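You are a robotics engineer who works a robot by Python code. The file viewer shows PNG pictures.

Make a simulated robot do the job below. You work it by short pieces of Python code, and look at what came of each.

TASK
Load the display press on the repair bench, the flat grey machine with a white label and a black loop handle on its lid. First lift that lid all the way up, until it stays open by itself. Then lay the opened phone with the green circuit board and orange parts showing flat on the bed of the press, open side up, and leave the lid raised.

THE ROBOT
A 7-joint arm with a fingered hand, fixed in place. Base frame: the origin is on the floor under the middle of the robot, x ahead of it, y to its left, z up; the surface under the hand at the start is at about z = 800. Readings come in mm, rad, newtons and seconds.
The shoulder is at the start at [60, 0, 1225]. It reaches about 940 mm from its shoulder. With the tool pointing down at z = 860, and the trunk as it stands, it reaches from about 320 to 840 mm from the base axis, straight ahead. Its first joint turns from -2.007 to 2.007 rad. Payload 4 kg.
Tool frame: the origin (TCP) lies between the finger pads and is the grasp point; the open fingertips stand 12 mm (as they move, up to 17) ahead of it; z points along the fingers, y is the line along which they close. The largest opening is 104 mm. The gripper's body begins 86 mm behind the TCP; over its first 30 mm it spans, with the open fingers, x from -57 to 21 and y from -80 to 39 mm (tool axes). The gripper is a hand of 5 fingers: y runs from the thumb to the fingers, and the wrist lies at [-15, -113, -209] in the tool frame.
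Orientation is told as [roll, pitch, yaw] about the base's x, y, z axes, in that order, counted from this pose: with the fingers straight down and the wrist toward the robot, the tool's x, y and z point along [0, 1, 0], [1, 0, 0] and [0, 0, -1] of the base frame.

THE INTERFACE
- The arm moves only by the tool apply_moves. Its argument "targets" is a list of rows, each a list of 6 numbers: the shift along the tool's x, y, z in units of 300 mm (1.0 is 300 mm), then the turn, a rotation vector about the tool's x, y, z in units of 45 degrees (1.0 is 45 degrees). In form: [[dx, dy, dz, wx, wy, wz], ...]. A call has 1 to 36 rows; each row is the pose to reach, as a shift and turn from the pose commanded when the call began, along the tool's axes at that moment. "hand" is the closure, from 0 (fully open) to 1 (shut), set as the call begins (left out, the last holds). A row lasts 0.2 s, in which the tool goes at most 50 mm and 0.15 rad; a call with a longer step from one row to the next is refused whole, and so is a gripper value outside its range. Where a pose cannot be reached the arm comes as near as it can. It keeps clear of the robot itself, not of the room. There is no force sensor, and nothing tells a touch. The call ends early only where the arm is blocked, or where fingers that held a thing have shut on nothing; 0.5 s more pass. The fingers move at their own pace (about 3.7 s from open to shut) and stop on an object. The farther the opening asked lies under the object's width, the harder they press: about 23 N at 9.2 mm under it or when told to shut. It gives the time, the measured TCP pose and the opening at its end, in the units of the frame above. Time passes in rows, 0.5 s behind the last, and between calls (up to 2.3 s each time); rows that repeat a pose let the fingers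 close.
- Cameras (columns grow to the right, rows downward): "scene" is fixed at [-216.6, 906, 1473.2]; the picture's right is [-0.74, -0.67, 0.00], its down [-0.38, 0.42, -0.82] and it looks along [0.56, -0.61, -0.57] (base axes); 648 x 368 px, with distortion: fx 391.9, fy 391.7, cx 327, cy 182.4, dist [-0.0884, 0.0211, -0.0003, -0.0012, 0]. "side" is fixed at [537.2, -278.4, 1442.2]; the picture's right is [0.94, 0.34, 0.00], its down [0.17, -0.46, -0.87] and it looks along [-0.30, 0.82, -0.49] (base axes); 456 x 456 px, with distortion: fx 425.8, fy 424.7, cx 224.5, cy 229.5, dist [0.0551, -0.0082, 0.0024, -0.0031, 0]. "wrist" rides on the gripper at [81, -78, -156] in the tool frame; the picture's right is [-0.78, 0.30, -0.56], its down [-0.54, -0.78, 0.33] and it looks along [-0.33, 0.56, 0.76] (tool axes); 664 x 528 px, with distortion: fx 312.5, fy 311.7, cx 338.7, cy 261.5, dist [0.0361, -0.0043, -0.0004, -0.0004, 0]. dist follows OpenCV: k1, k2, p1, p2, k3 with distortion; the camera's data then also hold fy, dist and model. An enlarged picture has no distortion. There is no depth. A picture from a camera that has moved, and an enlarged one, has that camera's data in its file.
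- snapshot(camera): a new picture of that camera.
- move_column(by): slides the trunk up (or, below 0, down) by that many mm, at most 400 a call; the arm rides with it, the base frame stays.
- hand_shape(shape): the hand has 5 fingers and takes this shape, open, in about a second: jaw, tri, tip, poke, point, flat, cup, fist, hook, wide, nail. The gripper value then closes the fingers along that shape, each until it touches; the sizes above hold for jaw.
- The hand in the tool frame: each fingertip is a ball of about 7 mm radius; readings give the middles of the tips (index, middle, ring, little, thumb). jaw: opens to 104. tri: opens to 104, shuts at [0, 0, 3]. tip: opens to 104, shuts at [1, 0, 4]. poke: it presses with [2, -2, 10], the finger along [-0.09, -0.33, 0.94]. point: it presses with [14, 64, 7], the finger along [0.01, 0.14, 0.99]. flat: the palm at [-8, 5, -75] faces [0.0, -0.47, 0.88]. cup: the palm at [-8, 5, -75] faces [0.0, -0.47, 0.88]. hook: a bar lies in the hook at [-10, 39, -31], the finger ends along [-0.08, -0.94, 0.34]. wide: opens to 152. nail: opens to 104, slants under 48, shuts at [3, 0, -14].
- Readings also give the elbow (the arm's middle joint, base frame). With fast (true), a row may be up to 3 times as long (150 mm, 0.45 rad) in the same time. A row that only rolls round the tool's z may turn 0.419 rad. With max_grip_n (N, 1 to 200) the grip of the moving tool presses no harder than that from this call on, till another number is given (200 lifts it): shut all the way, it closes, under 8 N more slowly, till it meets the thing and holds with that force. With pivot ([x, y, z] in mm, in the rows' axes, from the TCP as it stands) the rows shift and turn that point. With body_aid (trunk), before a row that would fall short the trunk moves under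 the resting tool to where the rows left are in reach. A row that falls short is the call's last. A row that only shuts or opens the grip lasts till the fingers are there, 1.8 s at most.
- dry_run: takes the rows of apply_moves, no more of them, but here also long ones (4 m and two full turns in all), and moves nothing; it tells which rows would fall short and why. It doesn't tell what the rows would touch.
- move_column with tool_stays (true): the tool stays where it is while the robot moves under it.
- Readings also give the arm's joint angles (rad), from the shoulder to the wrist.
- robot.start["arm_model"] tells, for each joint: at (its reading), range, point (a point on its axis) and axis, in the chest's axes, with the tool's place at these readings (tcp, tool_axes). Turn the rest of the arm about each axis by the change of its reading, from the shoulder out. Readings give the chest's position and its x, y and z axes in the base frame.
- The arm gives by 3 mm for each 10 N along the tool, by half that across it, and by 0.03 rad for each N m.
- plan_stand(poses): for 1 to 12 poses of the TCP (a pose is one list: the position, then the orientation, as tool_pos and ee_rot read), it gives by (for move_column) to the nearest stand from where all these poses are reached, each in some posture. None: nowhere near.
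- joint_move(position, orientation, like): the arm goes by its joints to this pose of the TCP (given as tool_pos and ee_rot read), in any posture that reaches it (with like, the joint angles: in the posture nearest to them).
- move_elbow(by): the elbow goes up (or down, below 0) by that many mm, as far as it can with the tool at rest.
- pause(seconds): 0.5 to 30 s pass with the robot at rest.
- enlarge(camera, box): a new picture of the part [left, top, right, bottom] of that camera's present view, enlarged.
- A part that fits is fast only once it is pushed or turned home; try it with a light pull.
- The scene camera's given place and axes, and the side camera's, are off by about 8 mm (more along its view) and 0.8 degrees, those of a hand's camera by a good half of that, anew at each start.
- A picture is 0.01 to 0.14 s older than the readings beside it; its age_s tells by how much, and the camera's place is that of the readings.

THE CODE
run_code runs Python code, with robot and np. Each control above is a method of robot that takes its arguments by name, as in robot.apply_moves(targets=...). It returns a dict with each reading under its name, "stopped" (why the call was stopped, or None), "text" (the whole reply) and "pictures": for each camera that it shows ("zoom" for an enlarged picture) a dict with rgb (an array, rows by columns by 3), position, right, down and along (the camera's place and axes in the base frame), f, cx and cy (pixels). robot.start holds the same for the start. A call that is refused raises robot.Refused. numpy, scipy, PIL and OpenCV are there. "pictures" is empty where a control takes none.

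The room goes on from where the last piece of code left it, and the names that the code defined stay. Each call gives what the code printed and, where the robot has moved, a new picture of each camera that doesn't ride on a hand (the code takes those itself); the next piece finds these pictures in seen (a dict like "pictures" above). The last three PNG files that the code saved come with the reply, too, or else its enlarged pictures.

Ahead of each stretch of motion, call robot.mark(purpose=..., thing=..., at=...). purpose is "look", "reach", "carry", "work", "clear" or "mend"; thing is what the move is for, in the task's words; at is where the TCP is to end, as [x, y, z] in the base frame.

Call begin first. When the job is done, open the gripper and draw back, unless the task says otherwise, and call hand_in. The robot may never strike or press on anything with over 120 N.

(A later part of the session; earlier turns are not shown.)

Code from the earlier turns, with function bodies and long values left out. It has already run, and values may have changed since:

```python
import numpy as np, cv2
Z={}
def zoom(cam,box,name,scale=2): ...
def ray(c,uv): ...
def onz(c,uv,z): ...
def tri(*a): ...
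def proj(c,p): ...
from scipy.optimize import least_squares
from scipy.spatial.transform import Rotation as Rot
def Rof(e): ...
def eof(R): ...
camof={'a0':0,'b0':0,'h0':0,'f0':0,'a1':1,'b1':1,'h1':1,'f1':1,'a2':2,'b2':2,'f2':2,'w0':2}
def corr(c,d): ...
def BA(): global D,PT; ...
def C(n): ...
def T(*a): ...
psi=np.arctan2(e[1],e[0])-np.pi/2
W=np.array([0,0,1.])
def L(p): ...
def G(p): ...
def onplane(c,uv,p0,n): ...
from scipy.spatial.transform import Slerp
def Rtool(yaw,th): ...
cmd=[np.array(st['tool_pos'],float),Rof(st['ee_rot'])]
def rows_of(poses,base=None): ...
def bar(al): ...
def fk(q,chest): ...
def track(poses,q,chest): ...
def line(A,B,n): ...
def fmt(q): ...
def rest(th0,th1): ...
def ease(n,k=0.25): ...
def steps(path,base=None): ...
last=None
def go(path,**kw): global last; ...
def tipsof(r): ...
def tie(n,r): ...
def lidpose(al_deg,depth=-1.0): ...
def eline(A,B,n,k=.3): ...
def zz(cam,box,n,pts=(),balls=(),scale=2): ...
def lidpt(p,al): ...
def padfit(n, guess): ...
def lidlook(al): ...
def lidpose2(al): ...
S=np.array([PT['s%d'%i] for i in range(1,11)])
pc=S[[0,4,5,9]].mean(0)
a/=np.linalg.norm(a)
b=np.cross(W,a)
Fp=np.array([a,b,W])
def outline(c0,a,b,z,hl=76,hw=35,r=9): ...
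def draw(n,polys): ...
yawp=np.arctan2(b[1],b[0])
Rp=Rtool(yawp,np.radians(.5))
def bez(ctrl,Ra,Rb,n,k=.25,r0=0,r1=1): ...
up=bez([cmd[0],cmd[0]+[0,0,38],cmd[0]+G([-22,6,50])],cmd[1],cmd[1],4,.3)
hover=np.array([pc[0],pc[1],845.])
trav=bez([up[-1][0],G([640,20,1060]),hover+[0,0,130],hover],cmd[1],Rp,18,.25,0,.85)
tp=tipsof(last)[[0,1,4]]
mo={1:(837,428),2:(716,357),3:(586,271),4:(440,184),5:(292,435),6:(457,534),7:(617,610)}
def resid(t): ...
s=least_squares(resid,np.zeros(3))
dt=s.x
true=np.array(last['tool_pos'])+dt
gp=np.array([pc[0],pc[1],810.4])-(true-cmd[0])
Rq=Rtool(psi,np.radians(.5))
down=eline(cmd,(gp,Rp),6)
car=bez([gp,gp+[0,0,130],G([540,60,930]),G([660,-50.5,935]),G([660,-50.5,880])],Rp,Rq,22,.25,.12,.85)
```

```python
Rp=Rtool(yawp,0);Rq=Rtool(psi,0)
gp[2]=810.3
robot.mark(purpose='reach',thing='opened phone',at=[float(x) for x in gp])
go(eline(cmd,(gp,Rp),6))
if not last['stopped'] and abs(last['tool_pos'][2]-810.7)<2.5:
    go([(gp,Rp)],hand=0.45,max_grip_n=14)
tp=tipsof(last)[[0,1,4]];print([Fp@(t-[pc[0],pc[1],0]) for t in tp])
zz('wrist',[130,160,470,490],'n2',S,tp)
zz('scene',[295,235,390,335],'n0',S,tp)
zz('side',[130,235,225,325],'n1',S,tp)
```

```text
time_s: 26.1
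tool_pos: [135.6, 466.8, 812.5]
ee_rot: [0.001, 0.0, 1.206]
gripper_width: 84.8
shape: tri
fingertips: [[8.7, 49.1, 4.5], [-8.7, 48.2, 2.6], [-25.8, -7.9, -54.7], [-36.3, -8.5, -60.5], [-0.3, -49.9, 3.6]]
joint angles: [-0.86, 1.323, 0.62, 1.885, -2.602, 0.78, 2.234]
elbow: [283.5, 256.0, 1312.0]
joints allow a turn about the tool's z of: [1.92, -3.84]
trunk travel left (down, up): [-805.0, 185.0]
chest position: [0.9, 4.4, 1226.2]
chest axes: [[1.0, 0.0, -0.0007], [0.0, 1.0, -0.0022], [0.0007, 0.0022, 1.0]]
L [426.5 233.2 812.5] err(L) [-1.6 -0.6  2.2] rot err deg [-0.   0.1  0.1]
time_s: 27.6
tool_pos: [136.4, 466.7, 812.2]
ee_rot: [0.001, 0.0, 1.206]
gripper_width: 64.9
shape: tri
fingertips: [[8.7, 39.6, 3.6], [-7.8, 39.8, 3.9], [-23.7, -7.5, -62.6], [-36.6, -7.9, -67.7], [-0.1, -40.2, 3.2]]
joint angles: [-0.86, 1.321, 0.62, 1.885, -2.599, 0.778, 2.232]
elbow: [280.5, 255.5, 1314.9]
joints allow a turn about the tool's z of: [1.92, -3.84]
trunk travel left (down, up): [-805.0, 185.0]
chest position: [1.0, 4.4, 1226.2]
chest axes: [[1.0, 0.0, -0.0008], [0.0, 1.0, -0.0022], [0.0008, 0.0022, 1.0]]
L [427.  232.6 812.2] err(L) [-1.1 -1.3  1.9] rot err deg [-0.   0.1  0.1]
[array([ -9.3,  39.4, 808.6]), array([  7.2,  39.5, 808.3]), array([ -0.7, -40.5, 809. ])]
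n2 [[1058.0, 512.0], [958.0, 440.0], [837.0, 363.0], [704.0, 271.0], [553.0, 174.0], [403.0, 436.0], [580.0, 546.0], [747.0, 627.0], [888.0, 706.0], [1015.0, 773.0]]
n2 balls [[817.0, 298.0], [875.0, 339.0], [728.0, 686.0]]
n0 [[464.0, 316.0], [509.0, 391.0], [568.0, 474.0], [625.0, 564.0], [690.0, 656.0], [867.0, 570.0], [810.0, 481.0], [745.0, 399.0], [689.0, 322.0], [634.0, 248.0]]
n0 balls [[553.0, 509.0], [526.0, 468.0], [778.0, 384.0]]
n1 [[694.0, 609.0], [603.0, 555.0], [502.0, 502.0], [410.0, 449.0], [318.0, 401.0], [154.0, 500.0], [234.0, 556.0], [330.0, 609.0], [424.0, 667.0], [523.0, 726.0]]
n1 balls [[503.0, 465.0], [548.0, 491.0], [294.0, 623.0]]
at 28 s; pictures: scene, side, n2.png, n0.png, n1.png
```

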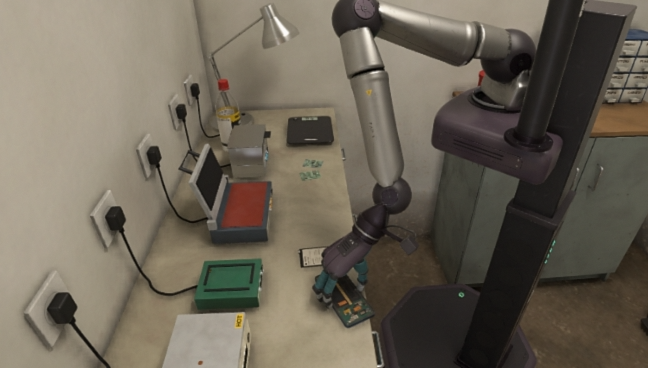

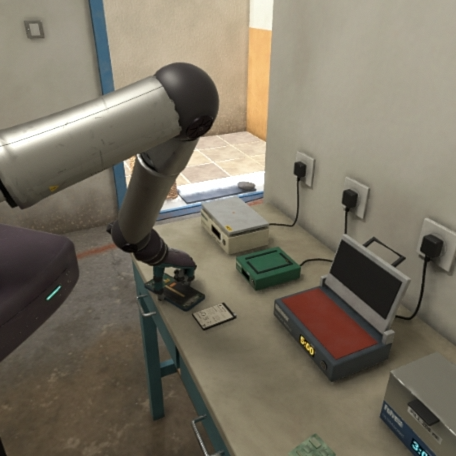

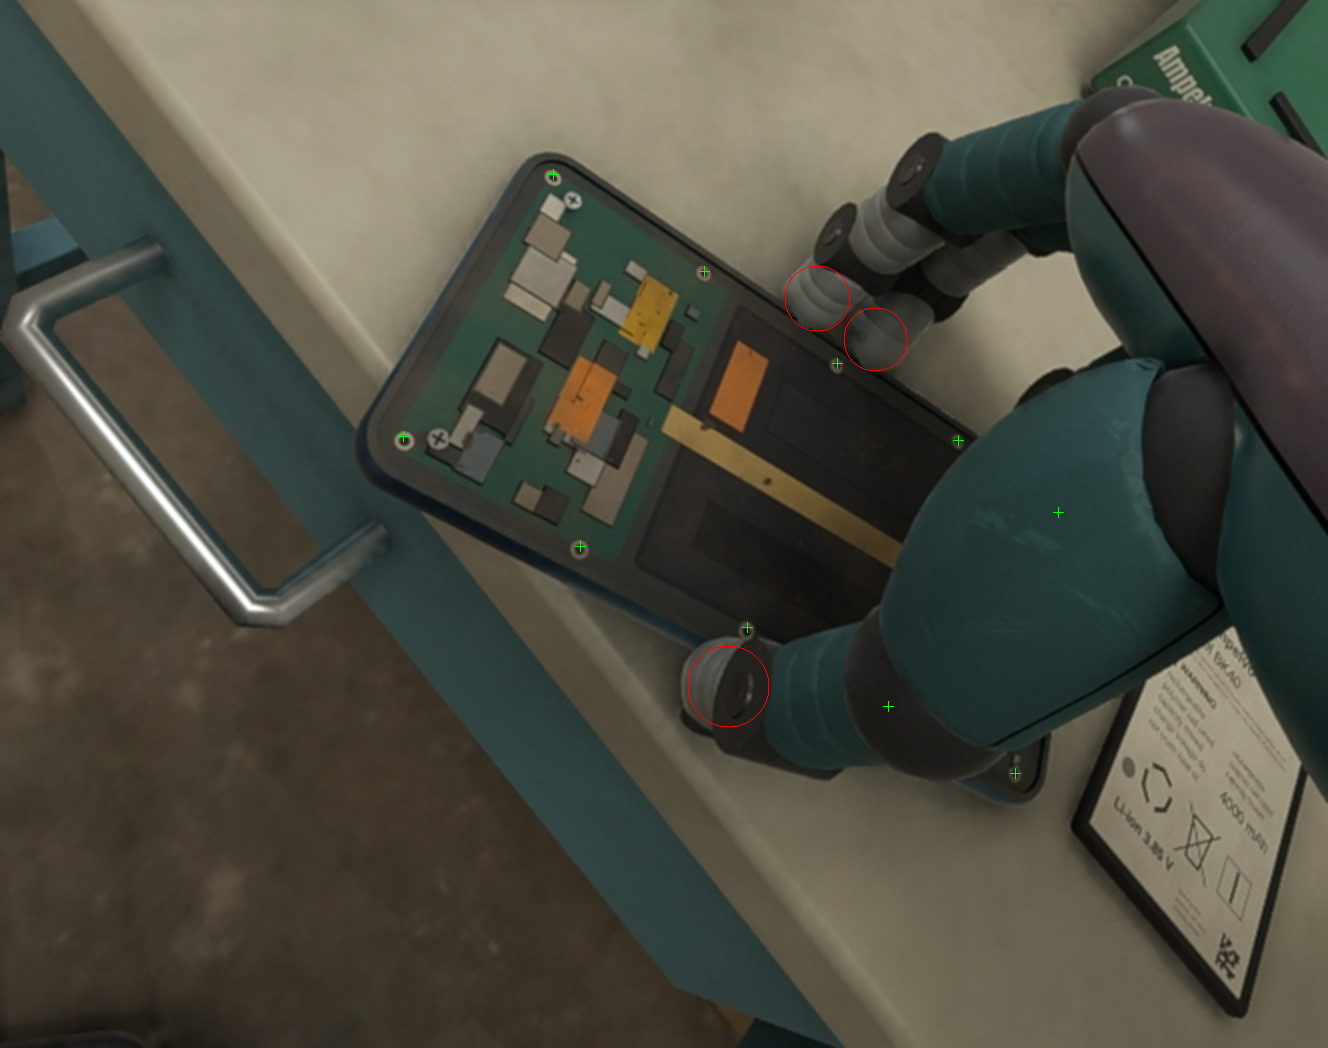

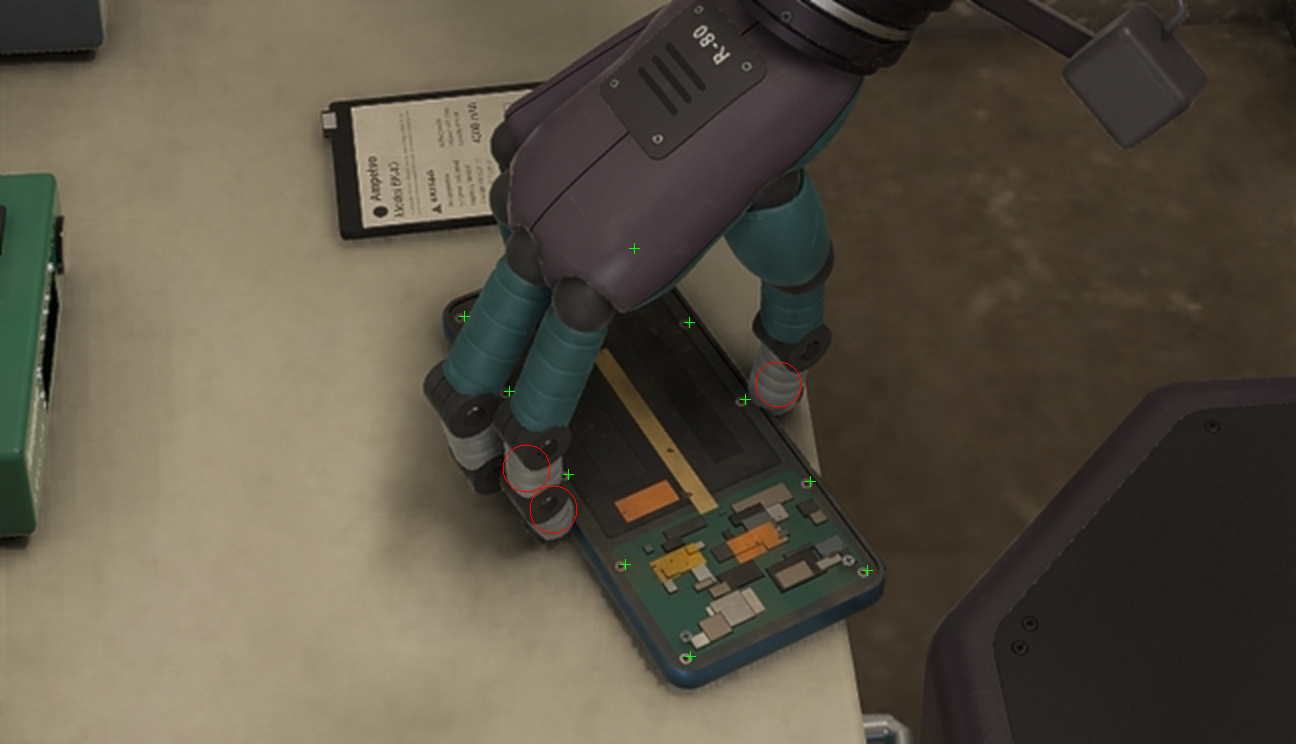

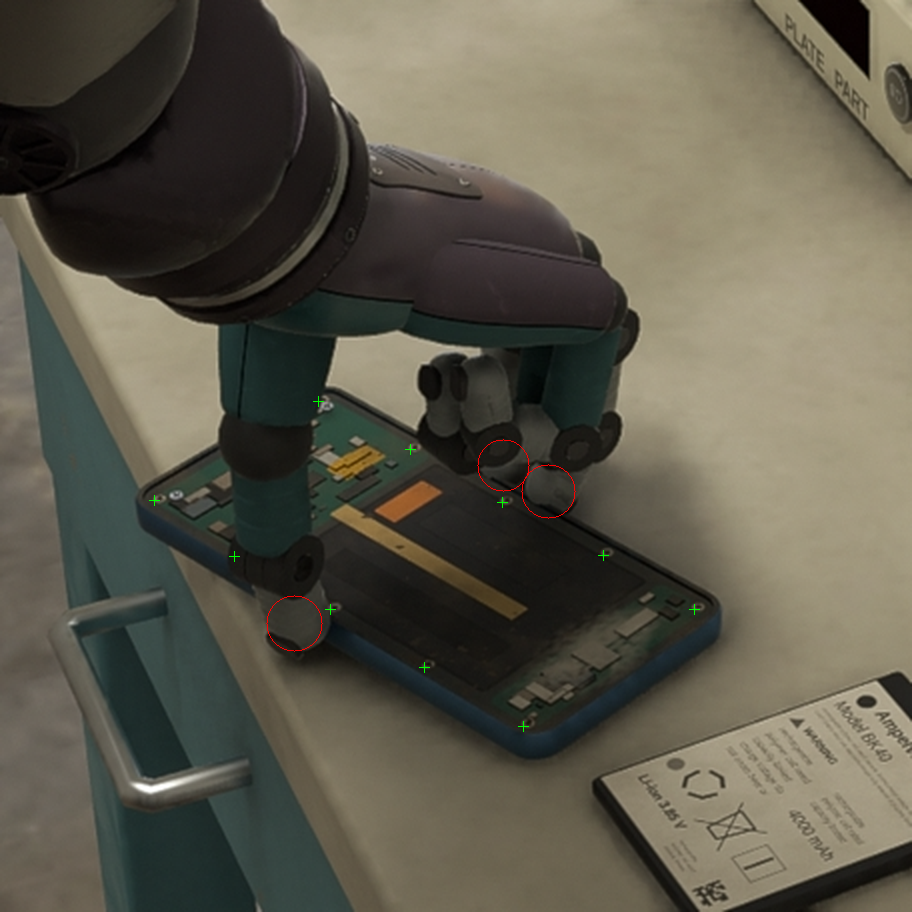

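```python
lift=bez([gp,gp+[0,0,16],gp+G([10,-2,30])],Rp,Rp,6,.4)
robot.mark(purpose='carry',thing='opened phone',at=[float(x) for x in G([661,-50.5,864])])
go(lift)
tp=tipsof(last)[[0,1,4]]
Rg=Rof([0.001,0,1.206]);Sin=(S+0.0*b-np.array([136.4,466.7,812.2]))@Rg
def Snow(): return np.array(last['tool_pos'])+Sin@Rof(last['ee_rot']).T
zz('wrist',[130,160,470,490],'o2',Snow(),tp)
zz('scene',[290,225,385,325],'o0',Snow(),tp)
zz('side',[130,225,225,315],'o1',Snow(),tp)
```

```text
time_s: 29.4
tool_pos: [145.6, 472.4, 839.7]
ee_rot: [0.003, 0.002, 1.206]
gripper_width: 55.6
shape: tri
fingertips: [[9.9, 35.4, 4.6], [-9.1, 35.2, 4.3], [-25.9, -7.7, -58.0], [-37.0, -9.1, -63.8], [0.5, -36.0, 2.6]]
joint angles: [-0.85, 1.23, 0.627, 1.913, -2.536, 0.728, 2.204]
elbow: [280.3, 249.1, 1343.1]
joints allow a turn about the tool's z of: [3.316, -3.84]
trunk travel left (down, up): [-805.0, 185.0]
chest position: [0.9, 4.5, 1226.5]
chest axes: [[1.0, 0.0, -0.0008], [0.0, 1.0, -0.0023], [0.0008, 0.0023, 1.0]]
L [437.5 230.1 839.7] err(L) [-0.5 -1.8 -0.6] rot err deg [0.1 0.2 0.1]
o2 [[1058.0, 512.0], [958.0, 440.0], [837.0, 363.0], [704.0, 271.0], [553.0, 174.0], [403.0, 436.0], [580.0, 546.0], [747.0, 627.0], [888.0, 706.0], [1015.0, 773.0]]
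o2 balls [[804.0, 312.0], [873.0, 360.0], [735.0, 660.0]]
o0 [[463.0, 323.0], [508.0, 398.0], [566.0, 480.0], [623.0, 569.0], [689.0, 661.0], [871.0, 575.0], [814.0, 487.0], [748.0, 405.0], [692.0, 328.0], [637.0, 256.0]]
o0 balls [[566.0, 515.0], [536.0, 466.0], [771.0, 395.0]]
o1 [[735.0, 611.0], [642.0, 557.0], [539.0, 506.0], [446.0, 454.0], [352.0, 406.0], [188.0, 503.0], [269.0, 558.0], [367.0, 610.0], [462.0, 666.0], [564.0, 725.0]]
o1 balls [[525.0, 478.0], [577.0, 506.0], [342.0, 612.0]]
at 29 s; pictures: scene, side, o2.png, o0.png, o1.png
```

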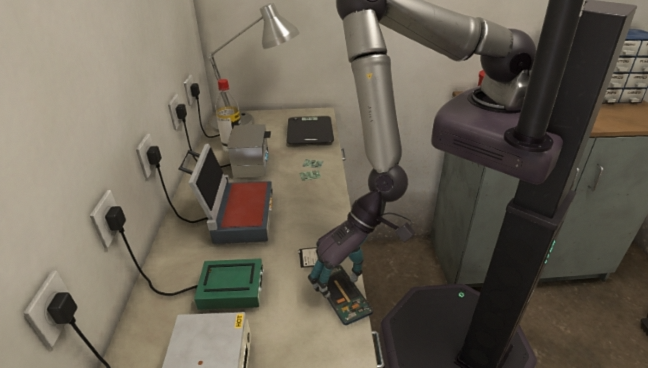

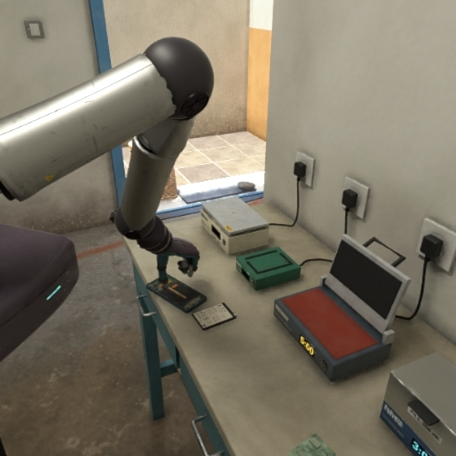

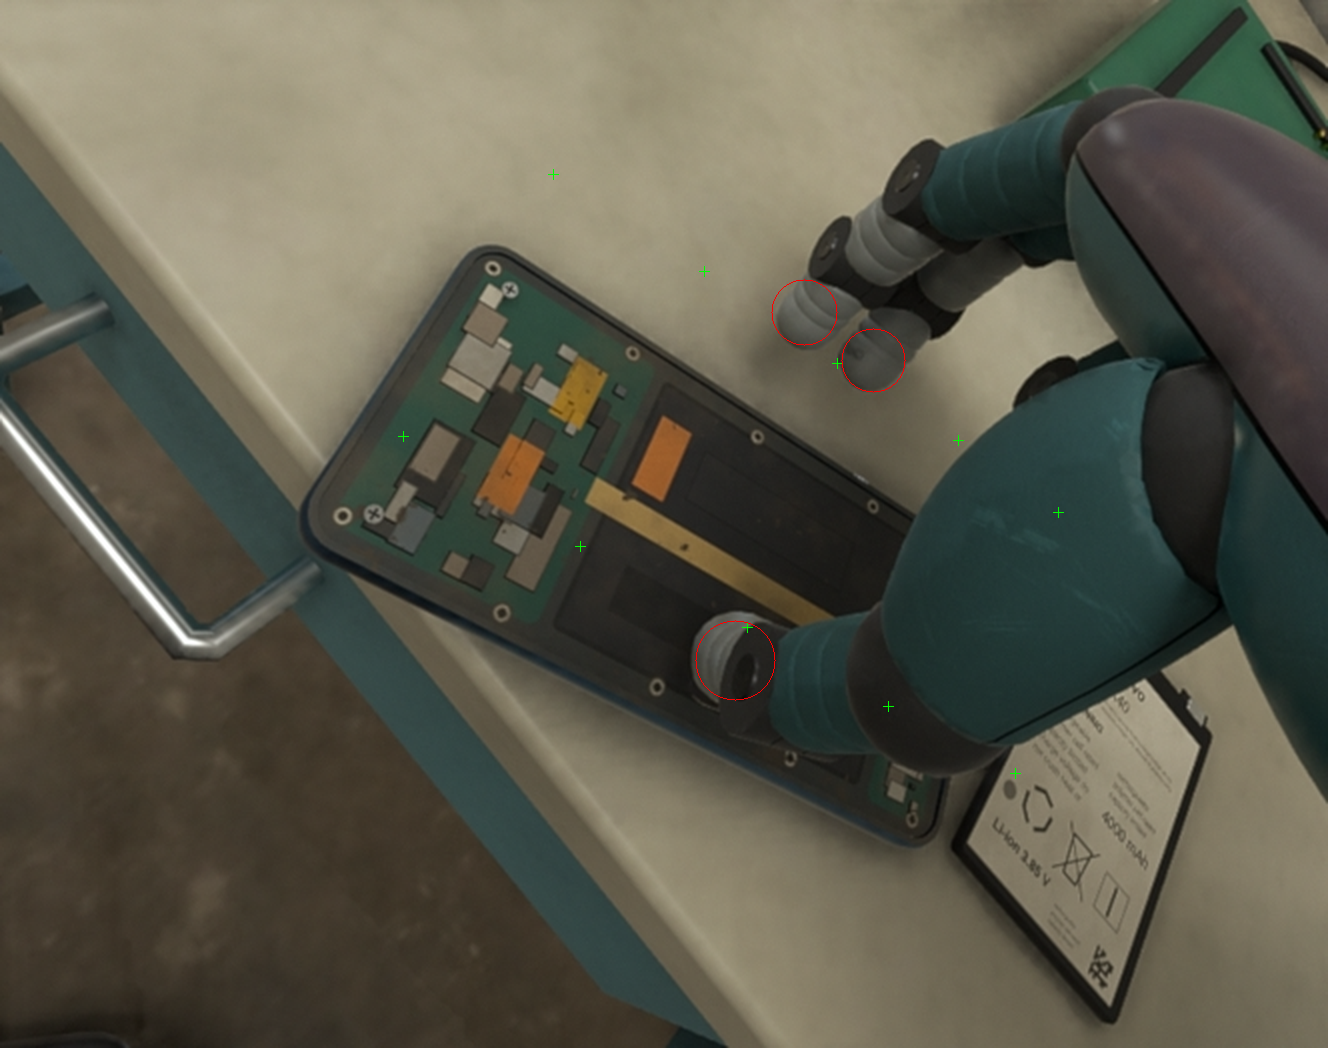

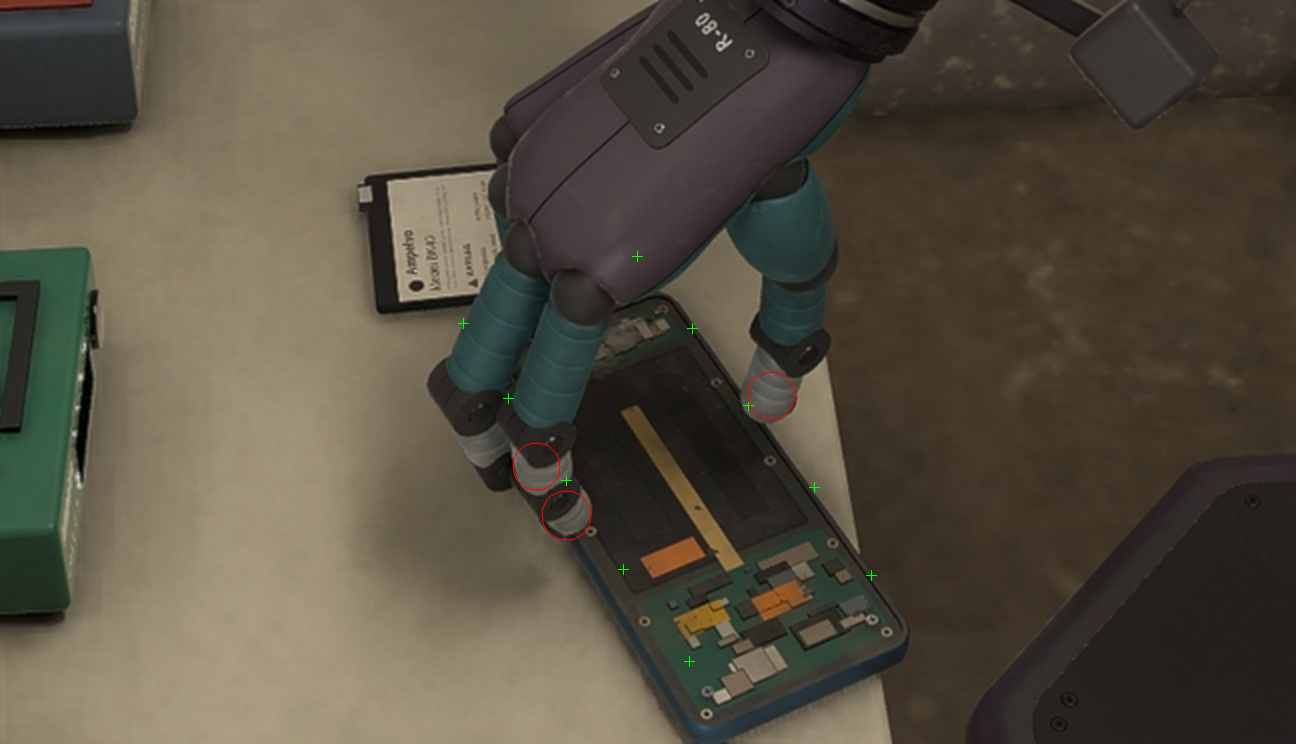

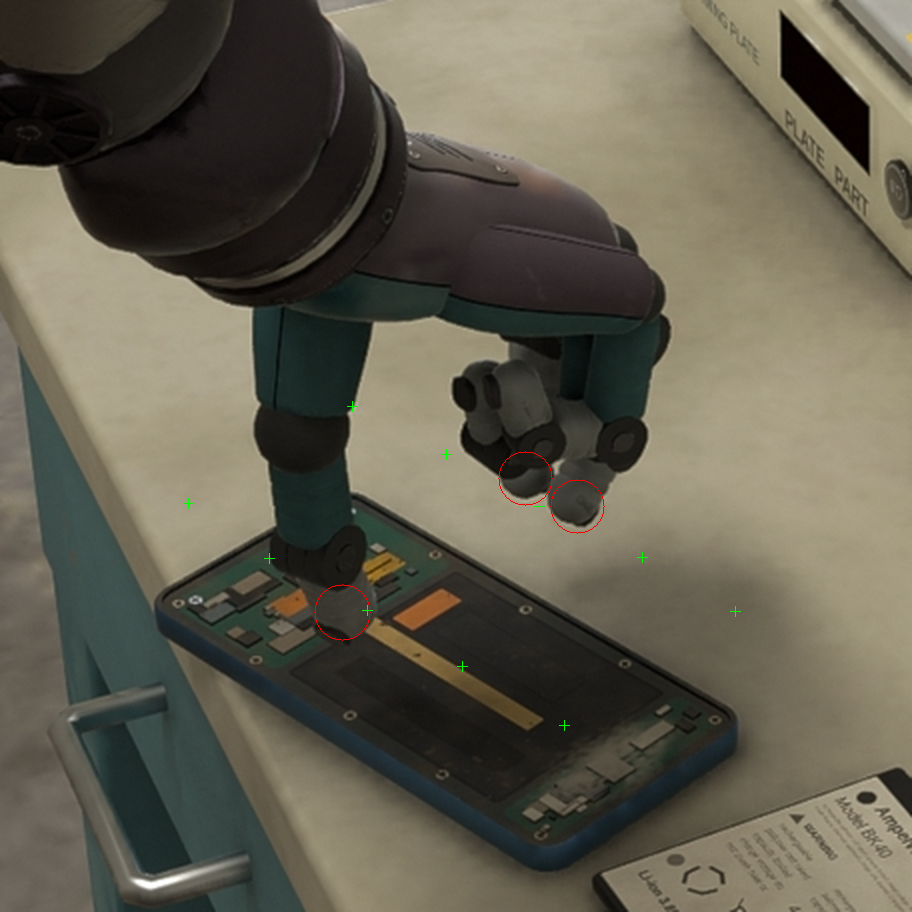

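```python
def phonefit(views,dof=6):
    def res(x):
        R=Rot.from_rotvec(x[3:]).as_matrix();r=[]
        for n,o in views.items():
            c=C(n)
            for i,uv in o.items():
                p=pc+x[:3]+R@(S[i]-pc);r+=list((proj(c,p)[0]-uv)*((p-c['position'])@c['along'])/c['f'])
        return np.array(r)
    s=least_squares(res,np.zeros(6));return s.x,np.abs(s.fun).max()
x,e=phonefit({'o0':{3:(645,621),4:(707,713),5:(887,632),6:(833,543),7:(770,460),8:(716,381)},'o1':{0:(715,720),1:(625,663),2:(525,609),3:(435,554),5:(179,603),6:(256,660),7:(350,715),8:(443,774),9:(542,834)}})
print(x[:3],Fp@x[:3],np.degrees(x[3:]),e,L(pc+x[:3]));X1=x
x,e=phonefit({'n0':{0:(460,318),3:(621,566),4:(686,658),5:(864,572),6:(806,483),7:(741,401)},'n1':{0:(699,607),1:(607,552),2:(507,500),3:(415,447),5:(159,499),7:(335,607),8:(429,664),9:(528,723)}})
print('in grip',Fp@x[:3],np.degrees(x[3:]),e)
x2,e=phonefit({'n2':{1:(958,441),2:(837,365),3:(703,273),4:(553,177),5:(404,441),6:(580,549),7:(746,631),9:(1014,775)}});print('wrist',Fp@x2[:3],np.degrees(x2[3:]),e)
zz('wrist',[305,195,400,285],'q2',[],tp)
zz('scene',[303,258,343,300],'q0',[],tp)
zz('side',[148,248,208,300],'q1',[],tp)
```

```text
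[ 7.  -1.9 -0. ] [ 7.2  0.7 -0. ] [ 0.  -0.1 -1.1] 0.403315471129706 [431.1 225.7 807.2]
in grip [ 0.1  1.4 -0.2] [ 0.  -0.   0.1] 0.2507991605966838
wrist [ 0.4 -0.3 -0.3] [ 0.3 -0.1  0.1] 0.19898904015224678
q2 balls [[577.0, 727.0], [826.0, 900.0], [325.0, 1987.0]]
q0 balls [[709.0, 649.0], [637.0, 534.0], [1199.0, 363.0]]
q1 balls [[558.0, 429.0], [640.0, 473.0], [268.0, 642.0]]
at 29 s; pictures: q2.png, q0.png, q1.png
```

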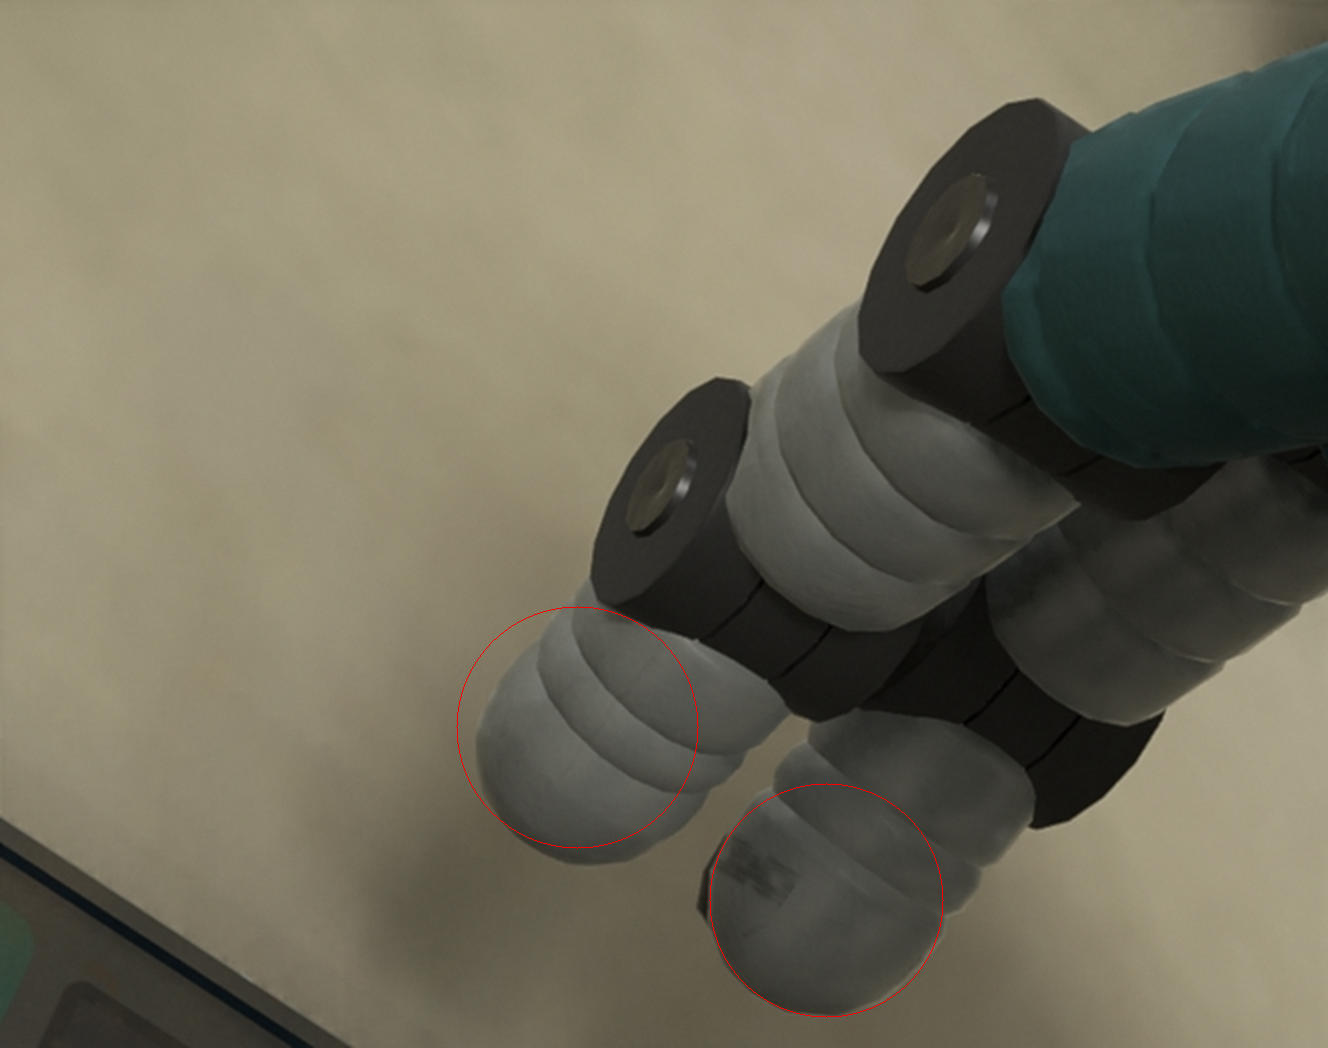

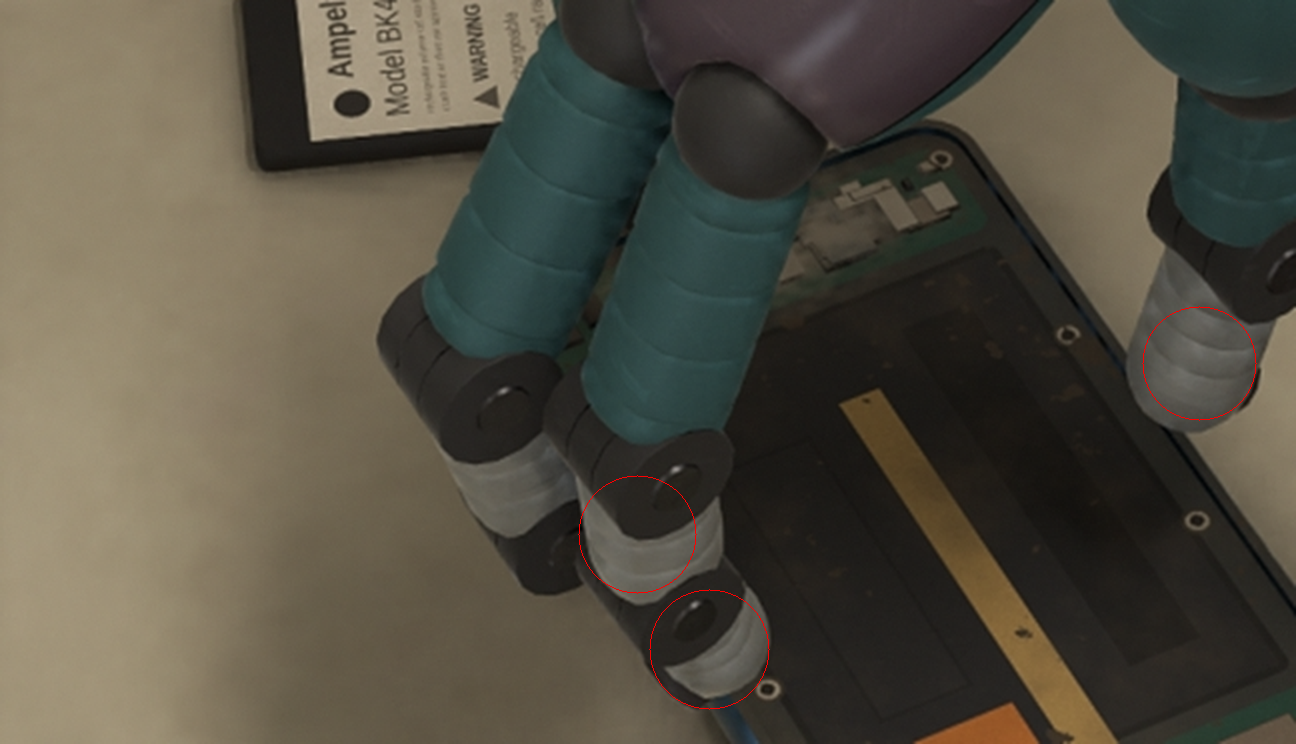

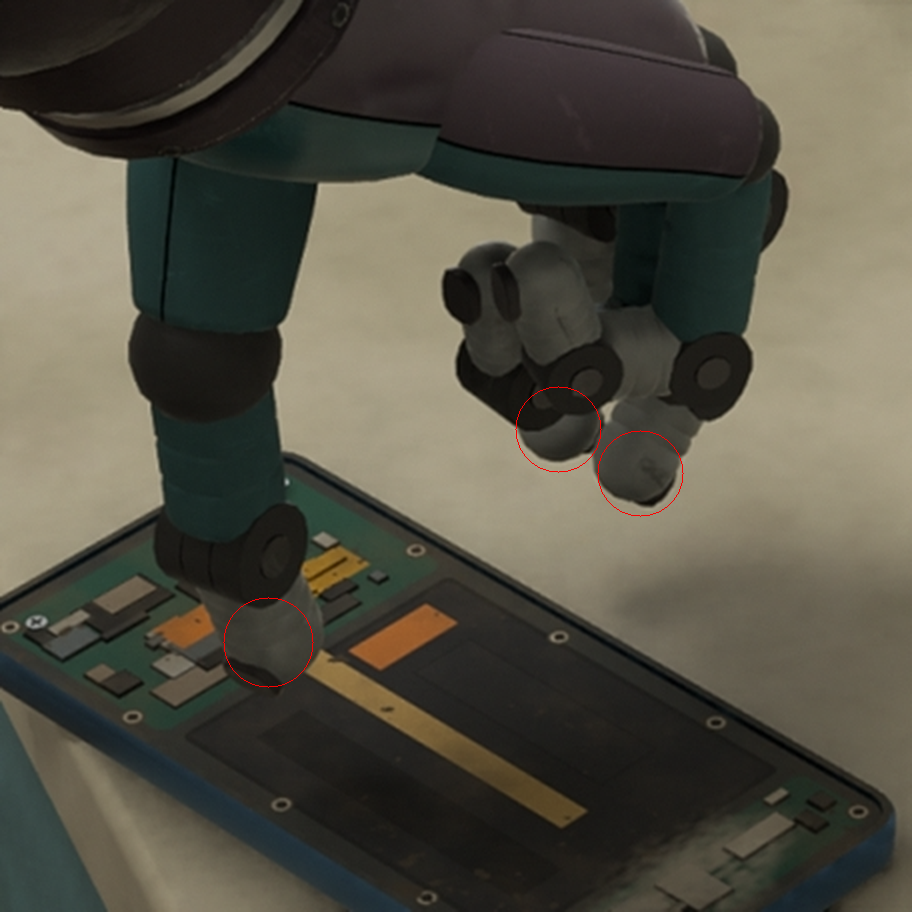

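```python
Rn=Rof(last['ee_rot']);pn=np.array(last['tool_pos'])
def TT(*a):
    p,r=T(*a);return Rn.T@(p-pn),r
print('idx DIP',TT(('q2',(655,487)),('q0',(695,620))))
print('idx PIP',TT(('q2',(945,232)),('q0',(677,487))))
print('idx ball',TT(('q2',(595,745)),('q0',(712,640)),('q1',(558,420))))
print('mid ball',TT(('q2',(826,898)),('q1',(636,462))))
print('thumb ball',TT(('q0',(1192,367)),('q1',(273,638)),('o2',(737,658))))
print('thumb IP',TT(('o0',(809,353)),('o2',(745,674))))
for n,uv,xx in [('q1',(712,375),-18),('q1',(277,555),-10),('q0',(503,408),0)]:
    print(n,uv,Rn.T@(onplane(C(n),uv,pn+Rn[:,0]*xx,Rn[:,0])-pn))
c=C('q0');print('thumb r',65*((tp[2]-c['position'])@c['along'])/c['f'])
zoom('side',[140,272,176,308],'r1');camof['r1']=1
zz('scene',[335,300,380,332],'r0')
zz('wrist',[160,300,290,420],'r2')
```

```text
idx DIP (array([ 17.3,  40.5, -10.7]), [0.3, 0.3])
idx PIP (array([ 18.9,  43. , -36. ]), [0.2, 0.2])
idx ball (array([ 9.4, 34.7,  3.1]), [0.8, 0.4, 0.7])
mid ball (array([-8.4, 34.7,  2.7]), [0.5, 0.5])
thumb ball (array([  0.4, -35.2,   2.6]), [0.3, 0.2, 0.4])
thumb IP (array([  8.8, -43.3, -18.2]), [0.4, 0.4])
q1 (712, 375) [-18.   43.3 -14.6]
q1 (277, 555) [-10.  -41.8 -22.1]
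q0 (503, 408) [ -0.   55.6 -37.1]
thumb r 7.865468226270634
at 29 s; pictures: r1.png, r0.png, r2.png
```

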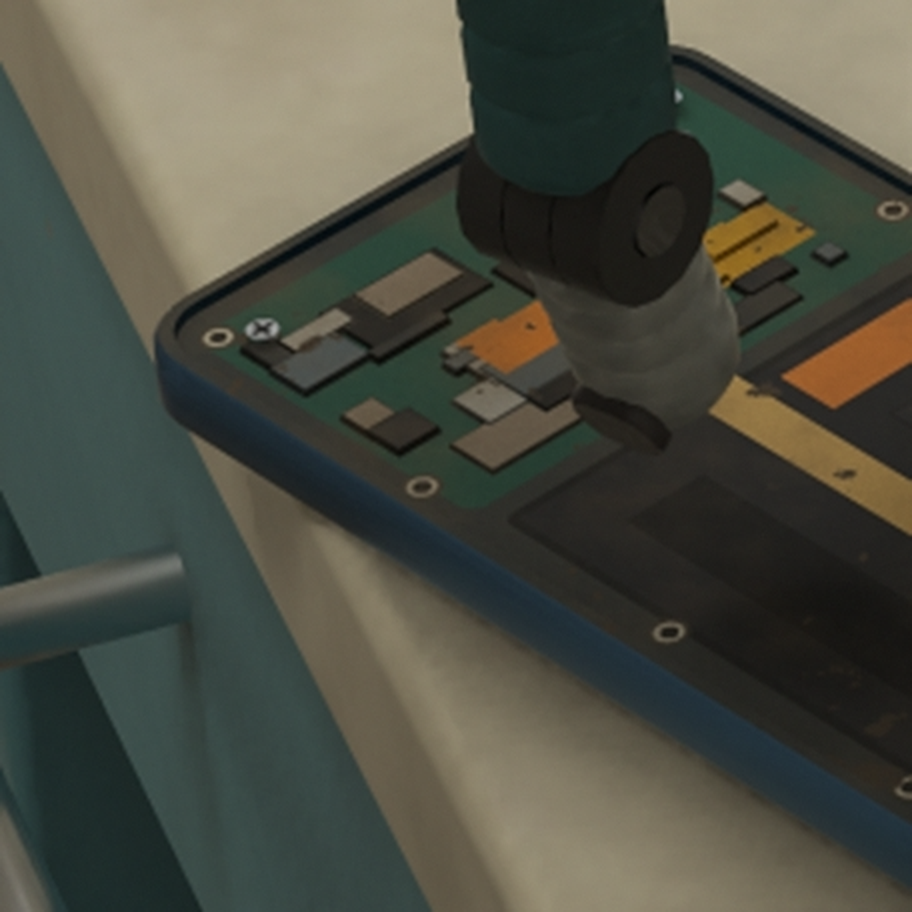

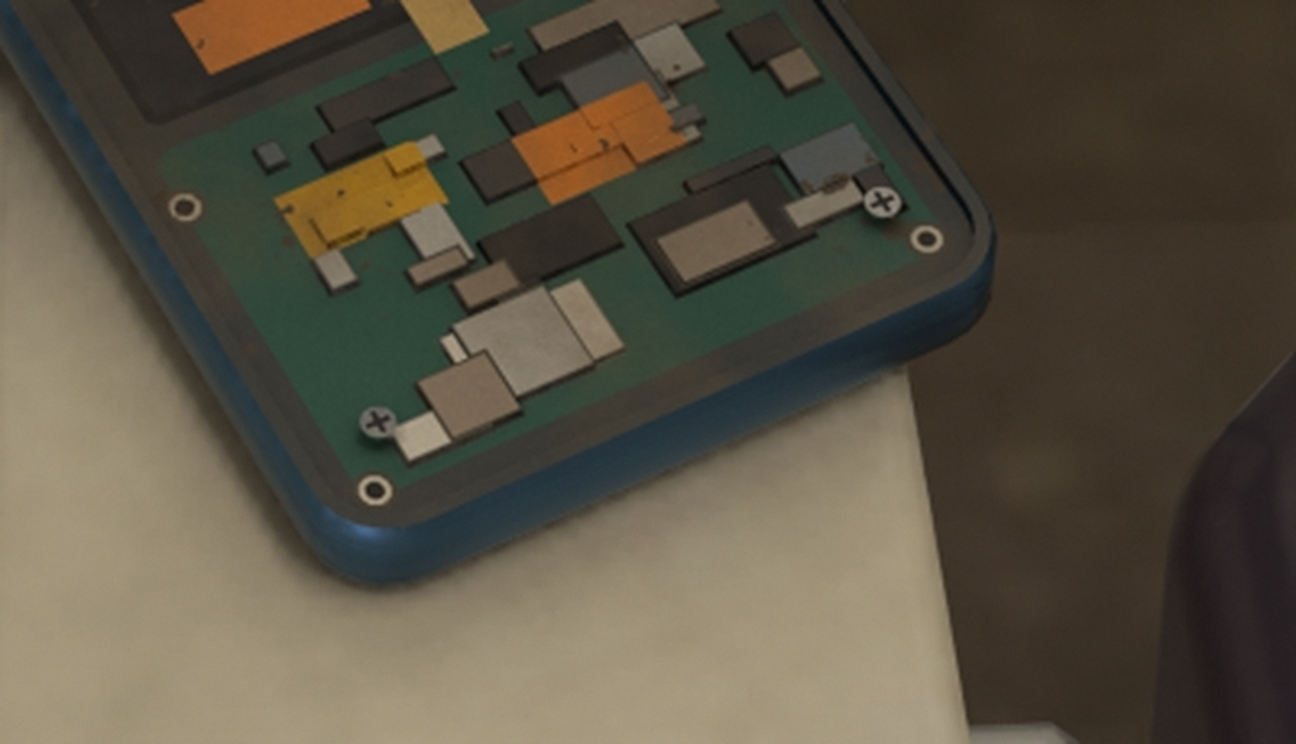

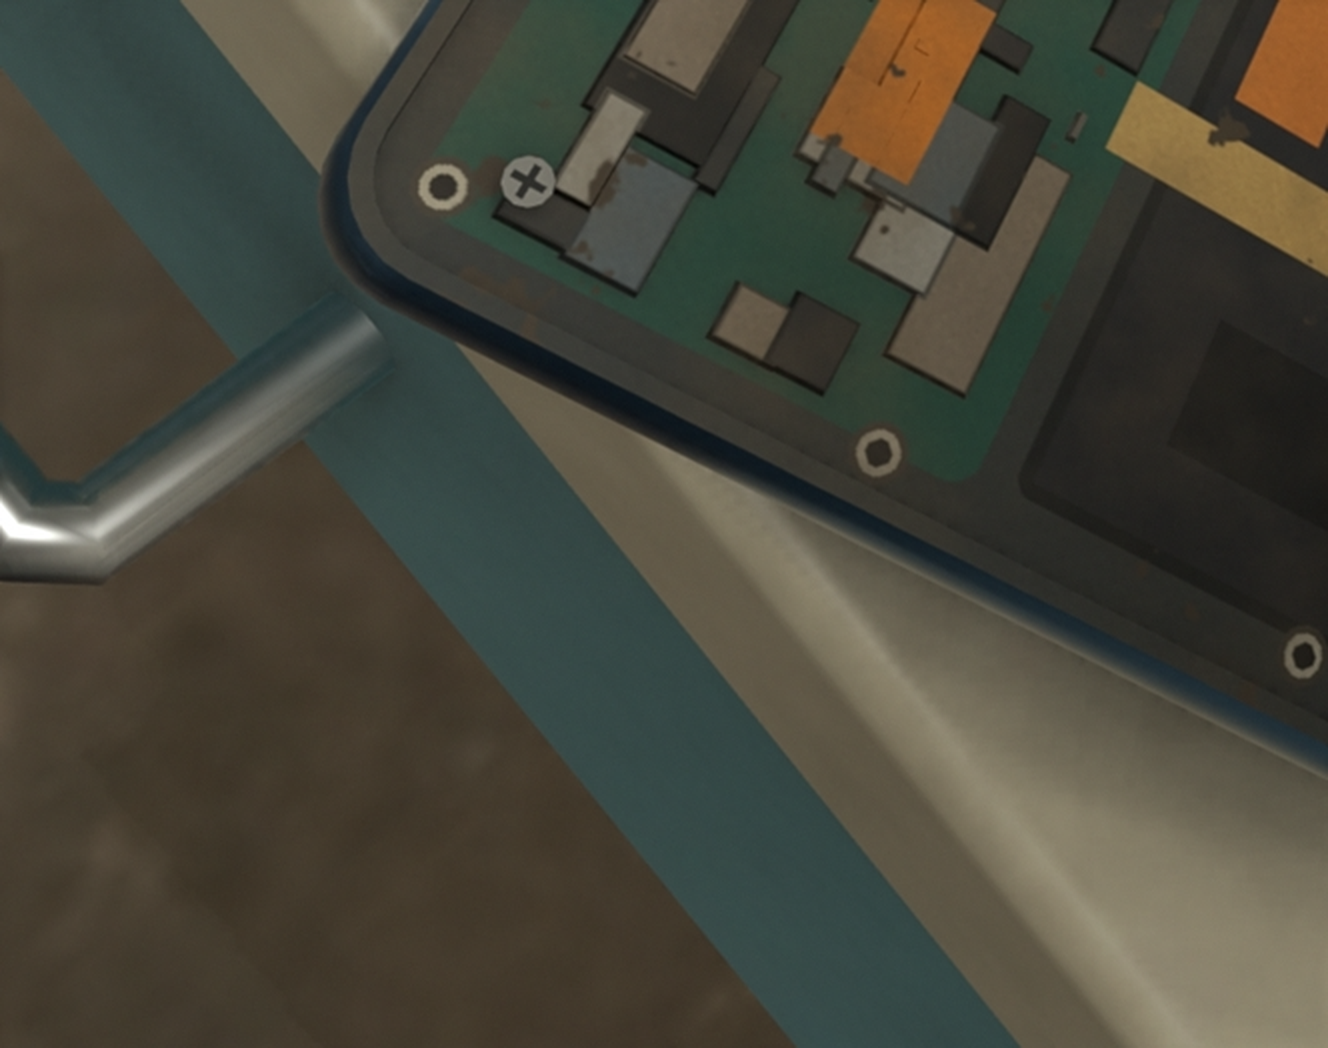

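```python
S0_,pc0,a0_,b0_=S.copy(),pc.copy(),a.copy(),b.copy()
Rz=Rot.from_rotvec([0,0,X1[5]]).as_matrix()
S=pc0+X1[:3]+(S0_-pc0)@Rz.T;pc=pc0+X1[:3];a=Rz@a0_;b=Rz@b0_;Fp=np.array([a,b,W]);yawp=np.arctan2(b[1],b[0])
def handoff(n,mo):
    s=least_squares(lambda t:np.concatenate([proj(C(n),S[i]-t)[0]-uv for i,uv in mo.items()]),np.zeros(3));return s.x,np.abs(s.fun).max()
dt,e=handoff('o2',{1:(873,507),2:(757,437),3:(633,353),4:(493,268),5:(343,515),6:(502,612),7:(657,687),8:(790,758),9:(912,819)})
true=pn+dt;print('true-cmd',Fp@(true-cmd[0]),e)
c=C('r2');c['position']=c['position']+dt
for uv in [(650,462),(1125,1040),(690,470),(1175,1040)]: print(uv,[L(onz(c,uv,z)) for z in (797,800)])
print('scene edge',[L(onz(C('r0'),uv,799)) for uv in [(908,375),(968,735)]],[L(onz(C('b2'),uv,799)) for uv in [(1320,565),(560,852)]])
p,r=T(('o2',(200,642)),('o1',(138,888)));print('drawer handle',L(p),r)
TH=np.radians(6);Rp=Rtool(yawp,TH)
def PP(aa,bb,z): return np.array([pc[0],pc[1],0])+aa*a+bb*b+z*W
p1=PP(0,-12.5,826);p2=PP(0,-12.5,805.2);p3=PP(0,-26.5,806.2);p4=PP(0,-24.5,805.0)
for p,y in((p2,-58.6),(p3,-44),(p4,-41)): print('thumb',L(p+Rp@[0,y,2.7]),'fingers',Fp@(p+Rp@[0,-y,3.7]-PP(0,0,0)))
car=bez([p4,p4+[0,0,140],G([520,70,930]),G([660,-50.5,945]),G([660,-50.5,864])],Rp,Rq,20,.25,.12,.85)
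print(robot.dry_run(targets=rows_of(line(cmd,(p1,Rp),4)+[(p2,Rp),(p3,Rp),(p4,Rp)]+car))['text'])
```

```text
true-cmd [ 0.6 -0.5  1.2] 0.9608541394486565
(650, 462) [array([380.5, 253.6, 797. ]), array([379.7, 253.9, 800. ])]
(1125, 1040) [array([381.2, 201.6, 797. ]), array([380.4, 202.7, 800. ])]
(690, 470) [array([382.1, 251.5, 797. ]), array([381.3, 251.8, 800. ])]
(1175, 1040) [array([383.7, 198.8, 797. ]), array([382.9, 199.9, 800. ])]
scene edge [array([380.9, 285.4, 799. ]), array([381. , 322.4, 799. ])] [array([380.5,  48.5, 799. ]), array([380.1, 243.2, 799. ])]
drawer handle [359.5 273.  722.4] [0.2, 0.2]
thumb [366.2 198.2 796.4] fingers [ -0.   46.2 807.6]
thumb [366.7 198.4 798.9] fingers [  0.   17.6 807.1]
thumb [371.2 200.3 798. ] fingers [  0.   16.7 805.6]
every row is in reach
fingertips at the last pose, as now bent (base frame): [[520.0, 463.0, 860.0], [533.0, 450.0, 860.0], [514.0, 408.0, 922.0], [521.0, 400.0, 928.0], [476.0, 406.0, 861.0]]
at 29 s; pictures: scene, side
```

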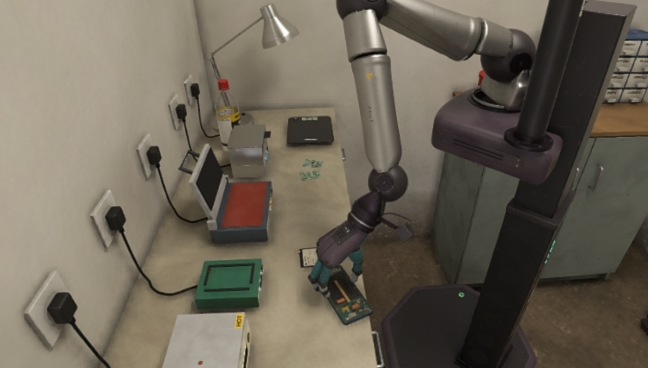

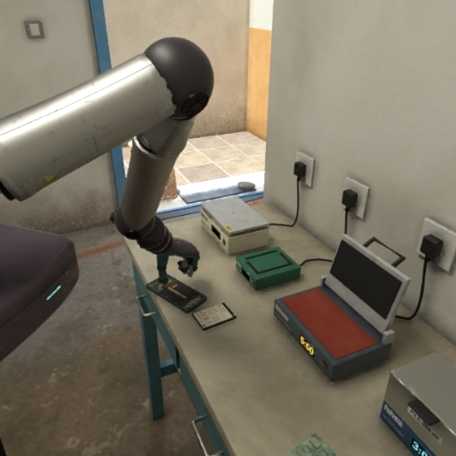

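```python
p2=PP(-.6,-12,805.0);p3=PP(-.6,-28,806.0);p4=PP(-.6,-26.5,804.3)
path=bez([cmd[0],PP(-.6,-12,842),PP(-.6,-12,836),p2],cmd[1],Rp,12,.25,0,.65)
print([(Fp@(p-PP(0,0,0))).round(1).tolist() for p,R in path])
robot.mark(purpose='mend',thing='opened phone',at=[float(x) for x in p4])
go(path,hand=0.0)
def plook(tag,pts):
    global tp
    tp=tipsof(last)[[0,1,4]];print([Fp@(t-PP(0,0,0)) for t in tp],L(tp[2]))
    zz('wrist',[130,160,470,490],tag+'2',pts,tp)
    zz('scene',[295,235,395,335],tag+'0',pts,tp)
    zz('side',[120,240,215,330],tag+'1',pts,tp)
plook('s',S)
```

```text
[[-2.8, 7.5, 840.4], [-2.4, 3.9, 840.6], [-1.8, -1.0, 840.3], [-1.3, -5.9, 838.8], [-0.9, -9.3, 835.1], [-0.7, -10.9, 830.2], [-0.6, -11.6, 825.2], [-0.6, -11.9, 820.0], [-0.6, -12.0, 814.9], [-0.6, -12.0, 810.0], [-0.6, -12.0, 806.3], [-0.6, -12.0, 805.0]]
time_s: 32.2
tool_pos: [138.4, 452.0, 806.3]
ee_rot: [-0.001, -0.103, 1.187]
gripper_width: 98.1
shape: tri
fingertips: [[9.2, 59.6, 2.7], [-9.5, 59.3, 3.8], [-25.0, -6.4, -56.0], [-35.6, -8.3, -62.1], [-0.4, -59.3, 2.5]]
joint angles: [-0.827, 1.388, 0.611, 1.951, -2.786, 0.953, 2.353]
elbow: [294.0, 254.1, 1293.4]
joints allow a turn about the tool's z of: [1.745, 0.0]
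trunk travel left (down, up): [-805.0, 185.0]
chest position: [0.9, 4.5, 1226.2]
chest axes: [[1.0, 0.0, -0.0007], [0.0, 1.0, -0.0023], [0.0007, 0.0023, 1.0]]
L [418.  220.8 806.3] err(L) [-1.8 -0.8  1.3] rot err deg [ 0.1 -0.1  0.1]
[array([ -9.7,  45.6, 809.7]), array([  9. ,  45.4, 808.6]), array([ -0.3, -72.7, 797.7])] [364.  197.6 797.7]
s2 [[1070.0, 461.0], [973.0, 389.0], [857.0, 310.0], [729.0, 218.0], [586.0, 120.0], [460.0, 349.0], [631.0, 463.0], [792.0, 550.0], [929.0, 632.0], [1052.0, 703.0]]
s2 balls [[843.0, 226.0], [902.0, 276.0], [692.0, 804.0]]
s0 [[436.0, 298.0], [479.0, 373.0], [535.0, 455.0], [588.0, 545.0], [651.0, 637.0], [830.0, 555.0], [775.0, 466.0], [713.0, 385.0], [659.0, 307.0], [607.0, 234.0]]
s0 balls [[500.0, 496.0], [472.0, 451.0], [837.0, 356.0]]
s1 [[811.0, 576.0], [721.0, 520.0], [621.0, 465.0], [530.0, 411.0], [439.0, 361.0], [273.0, 459.0], [351.0, 516.0], [446.0, 571.0], [538.0, 631.0], [636.0, 692.0]]
s1 balls [[639.0, 413.0], [689.0, 446.0], [312.0, 685.0]]
at 34 s; pictures: scene, side, s2.png, s0.png, s1.png
```

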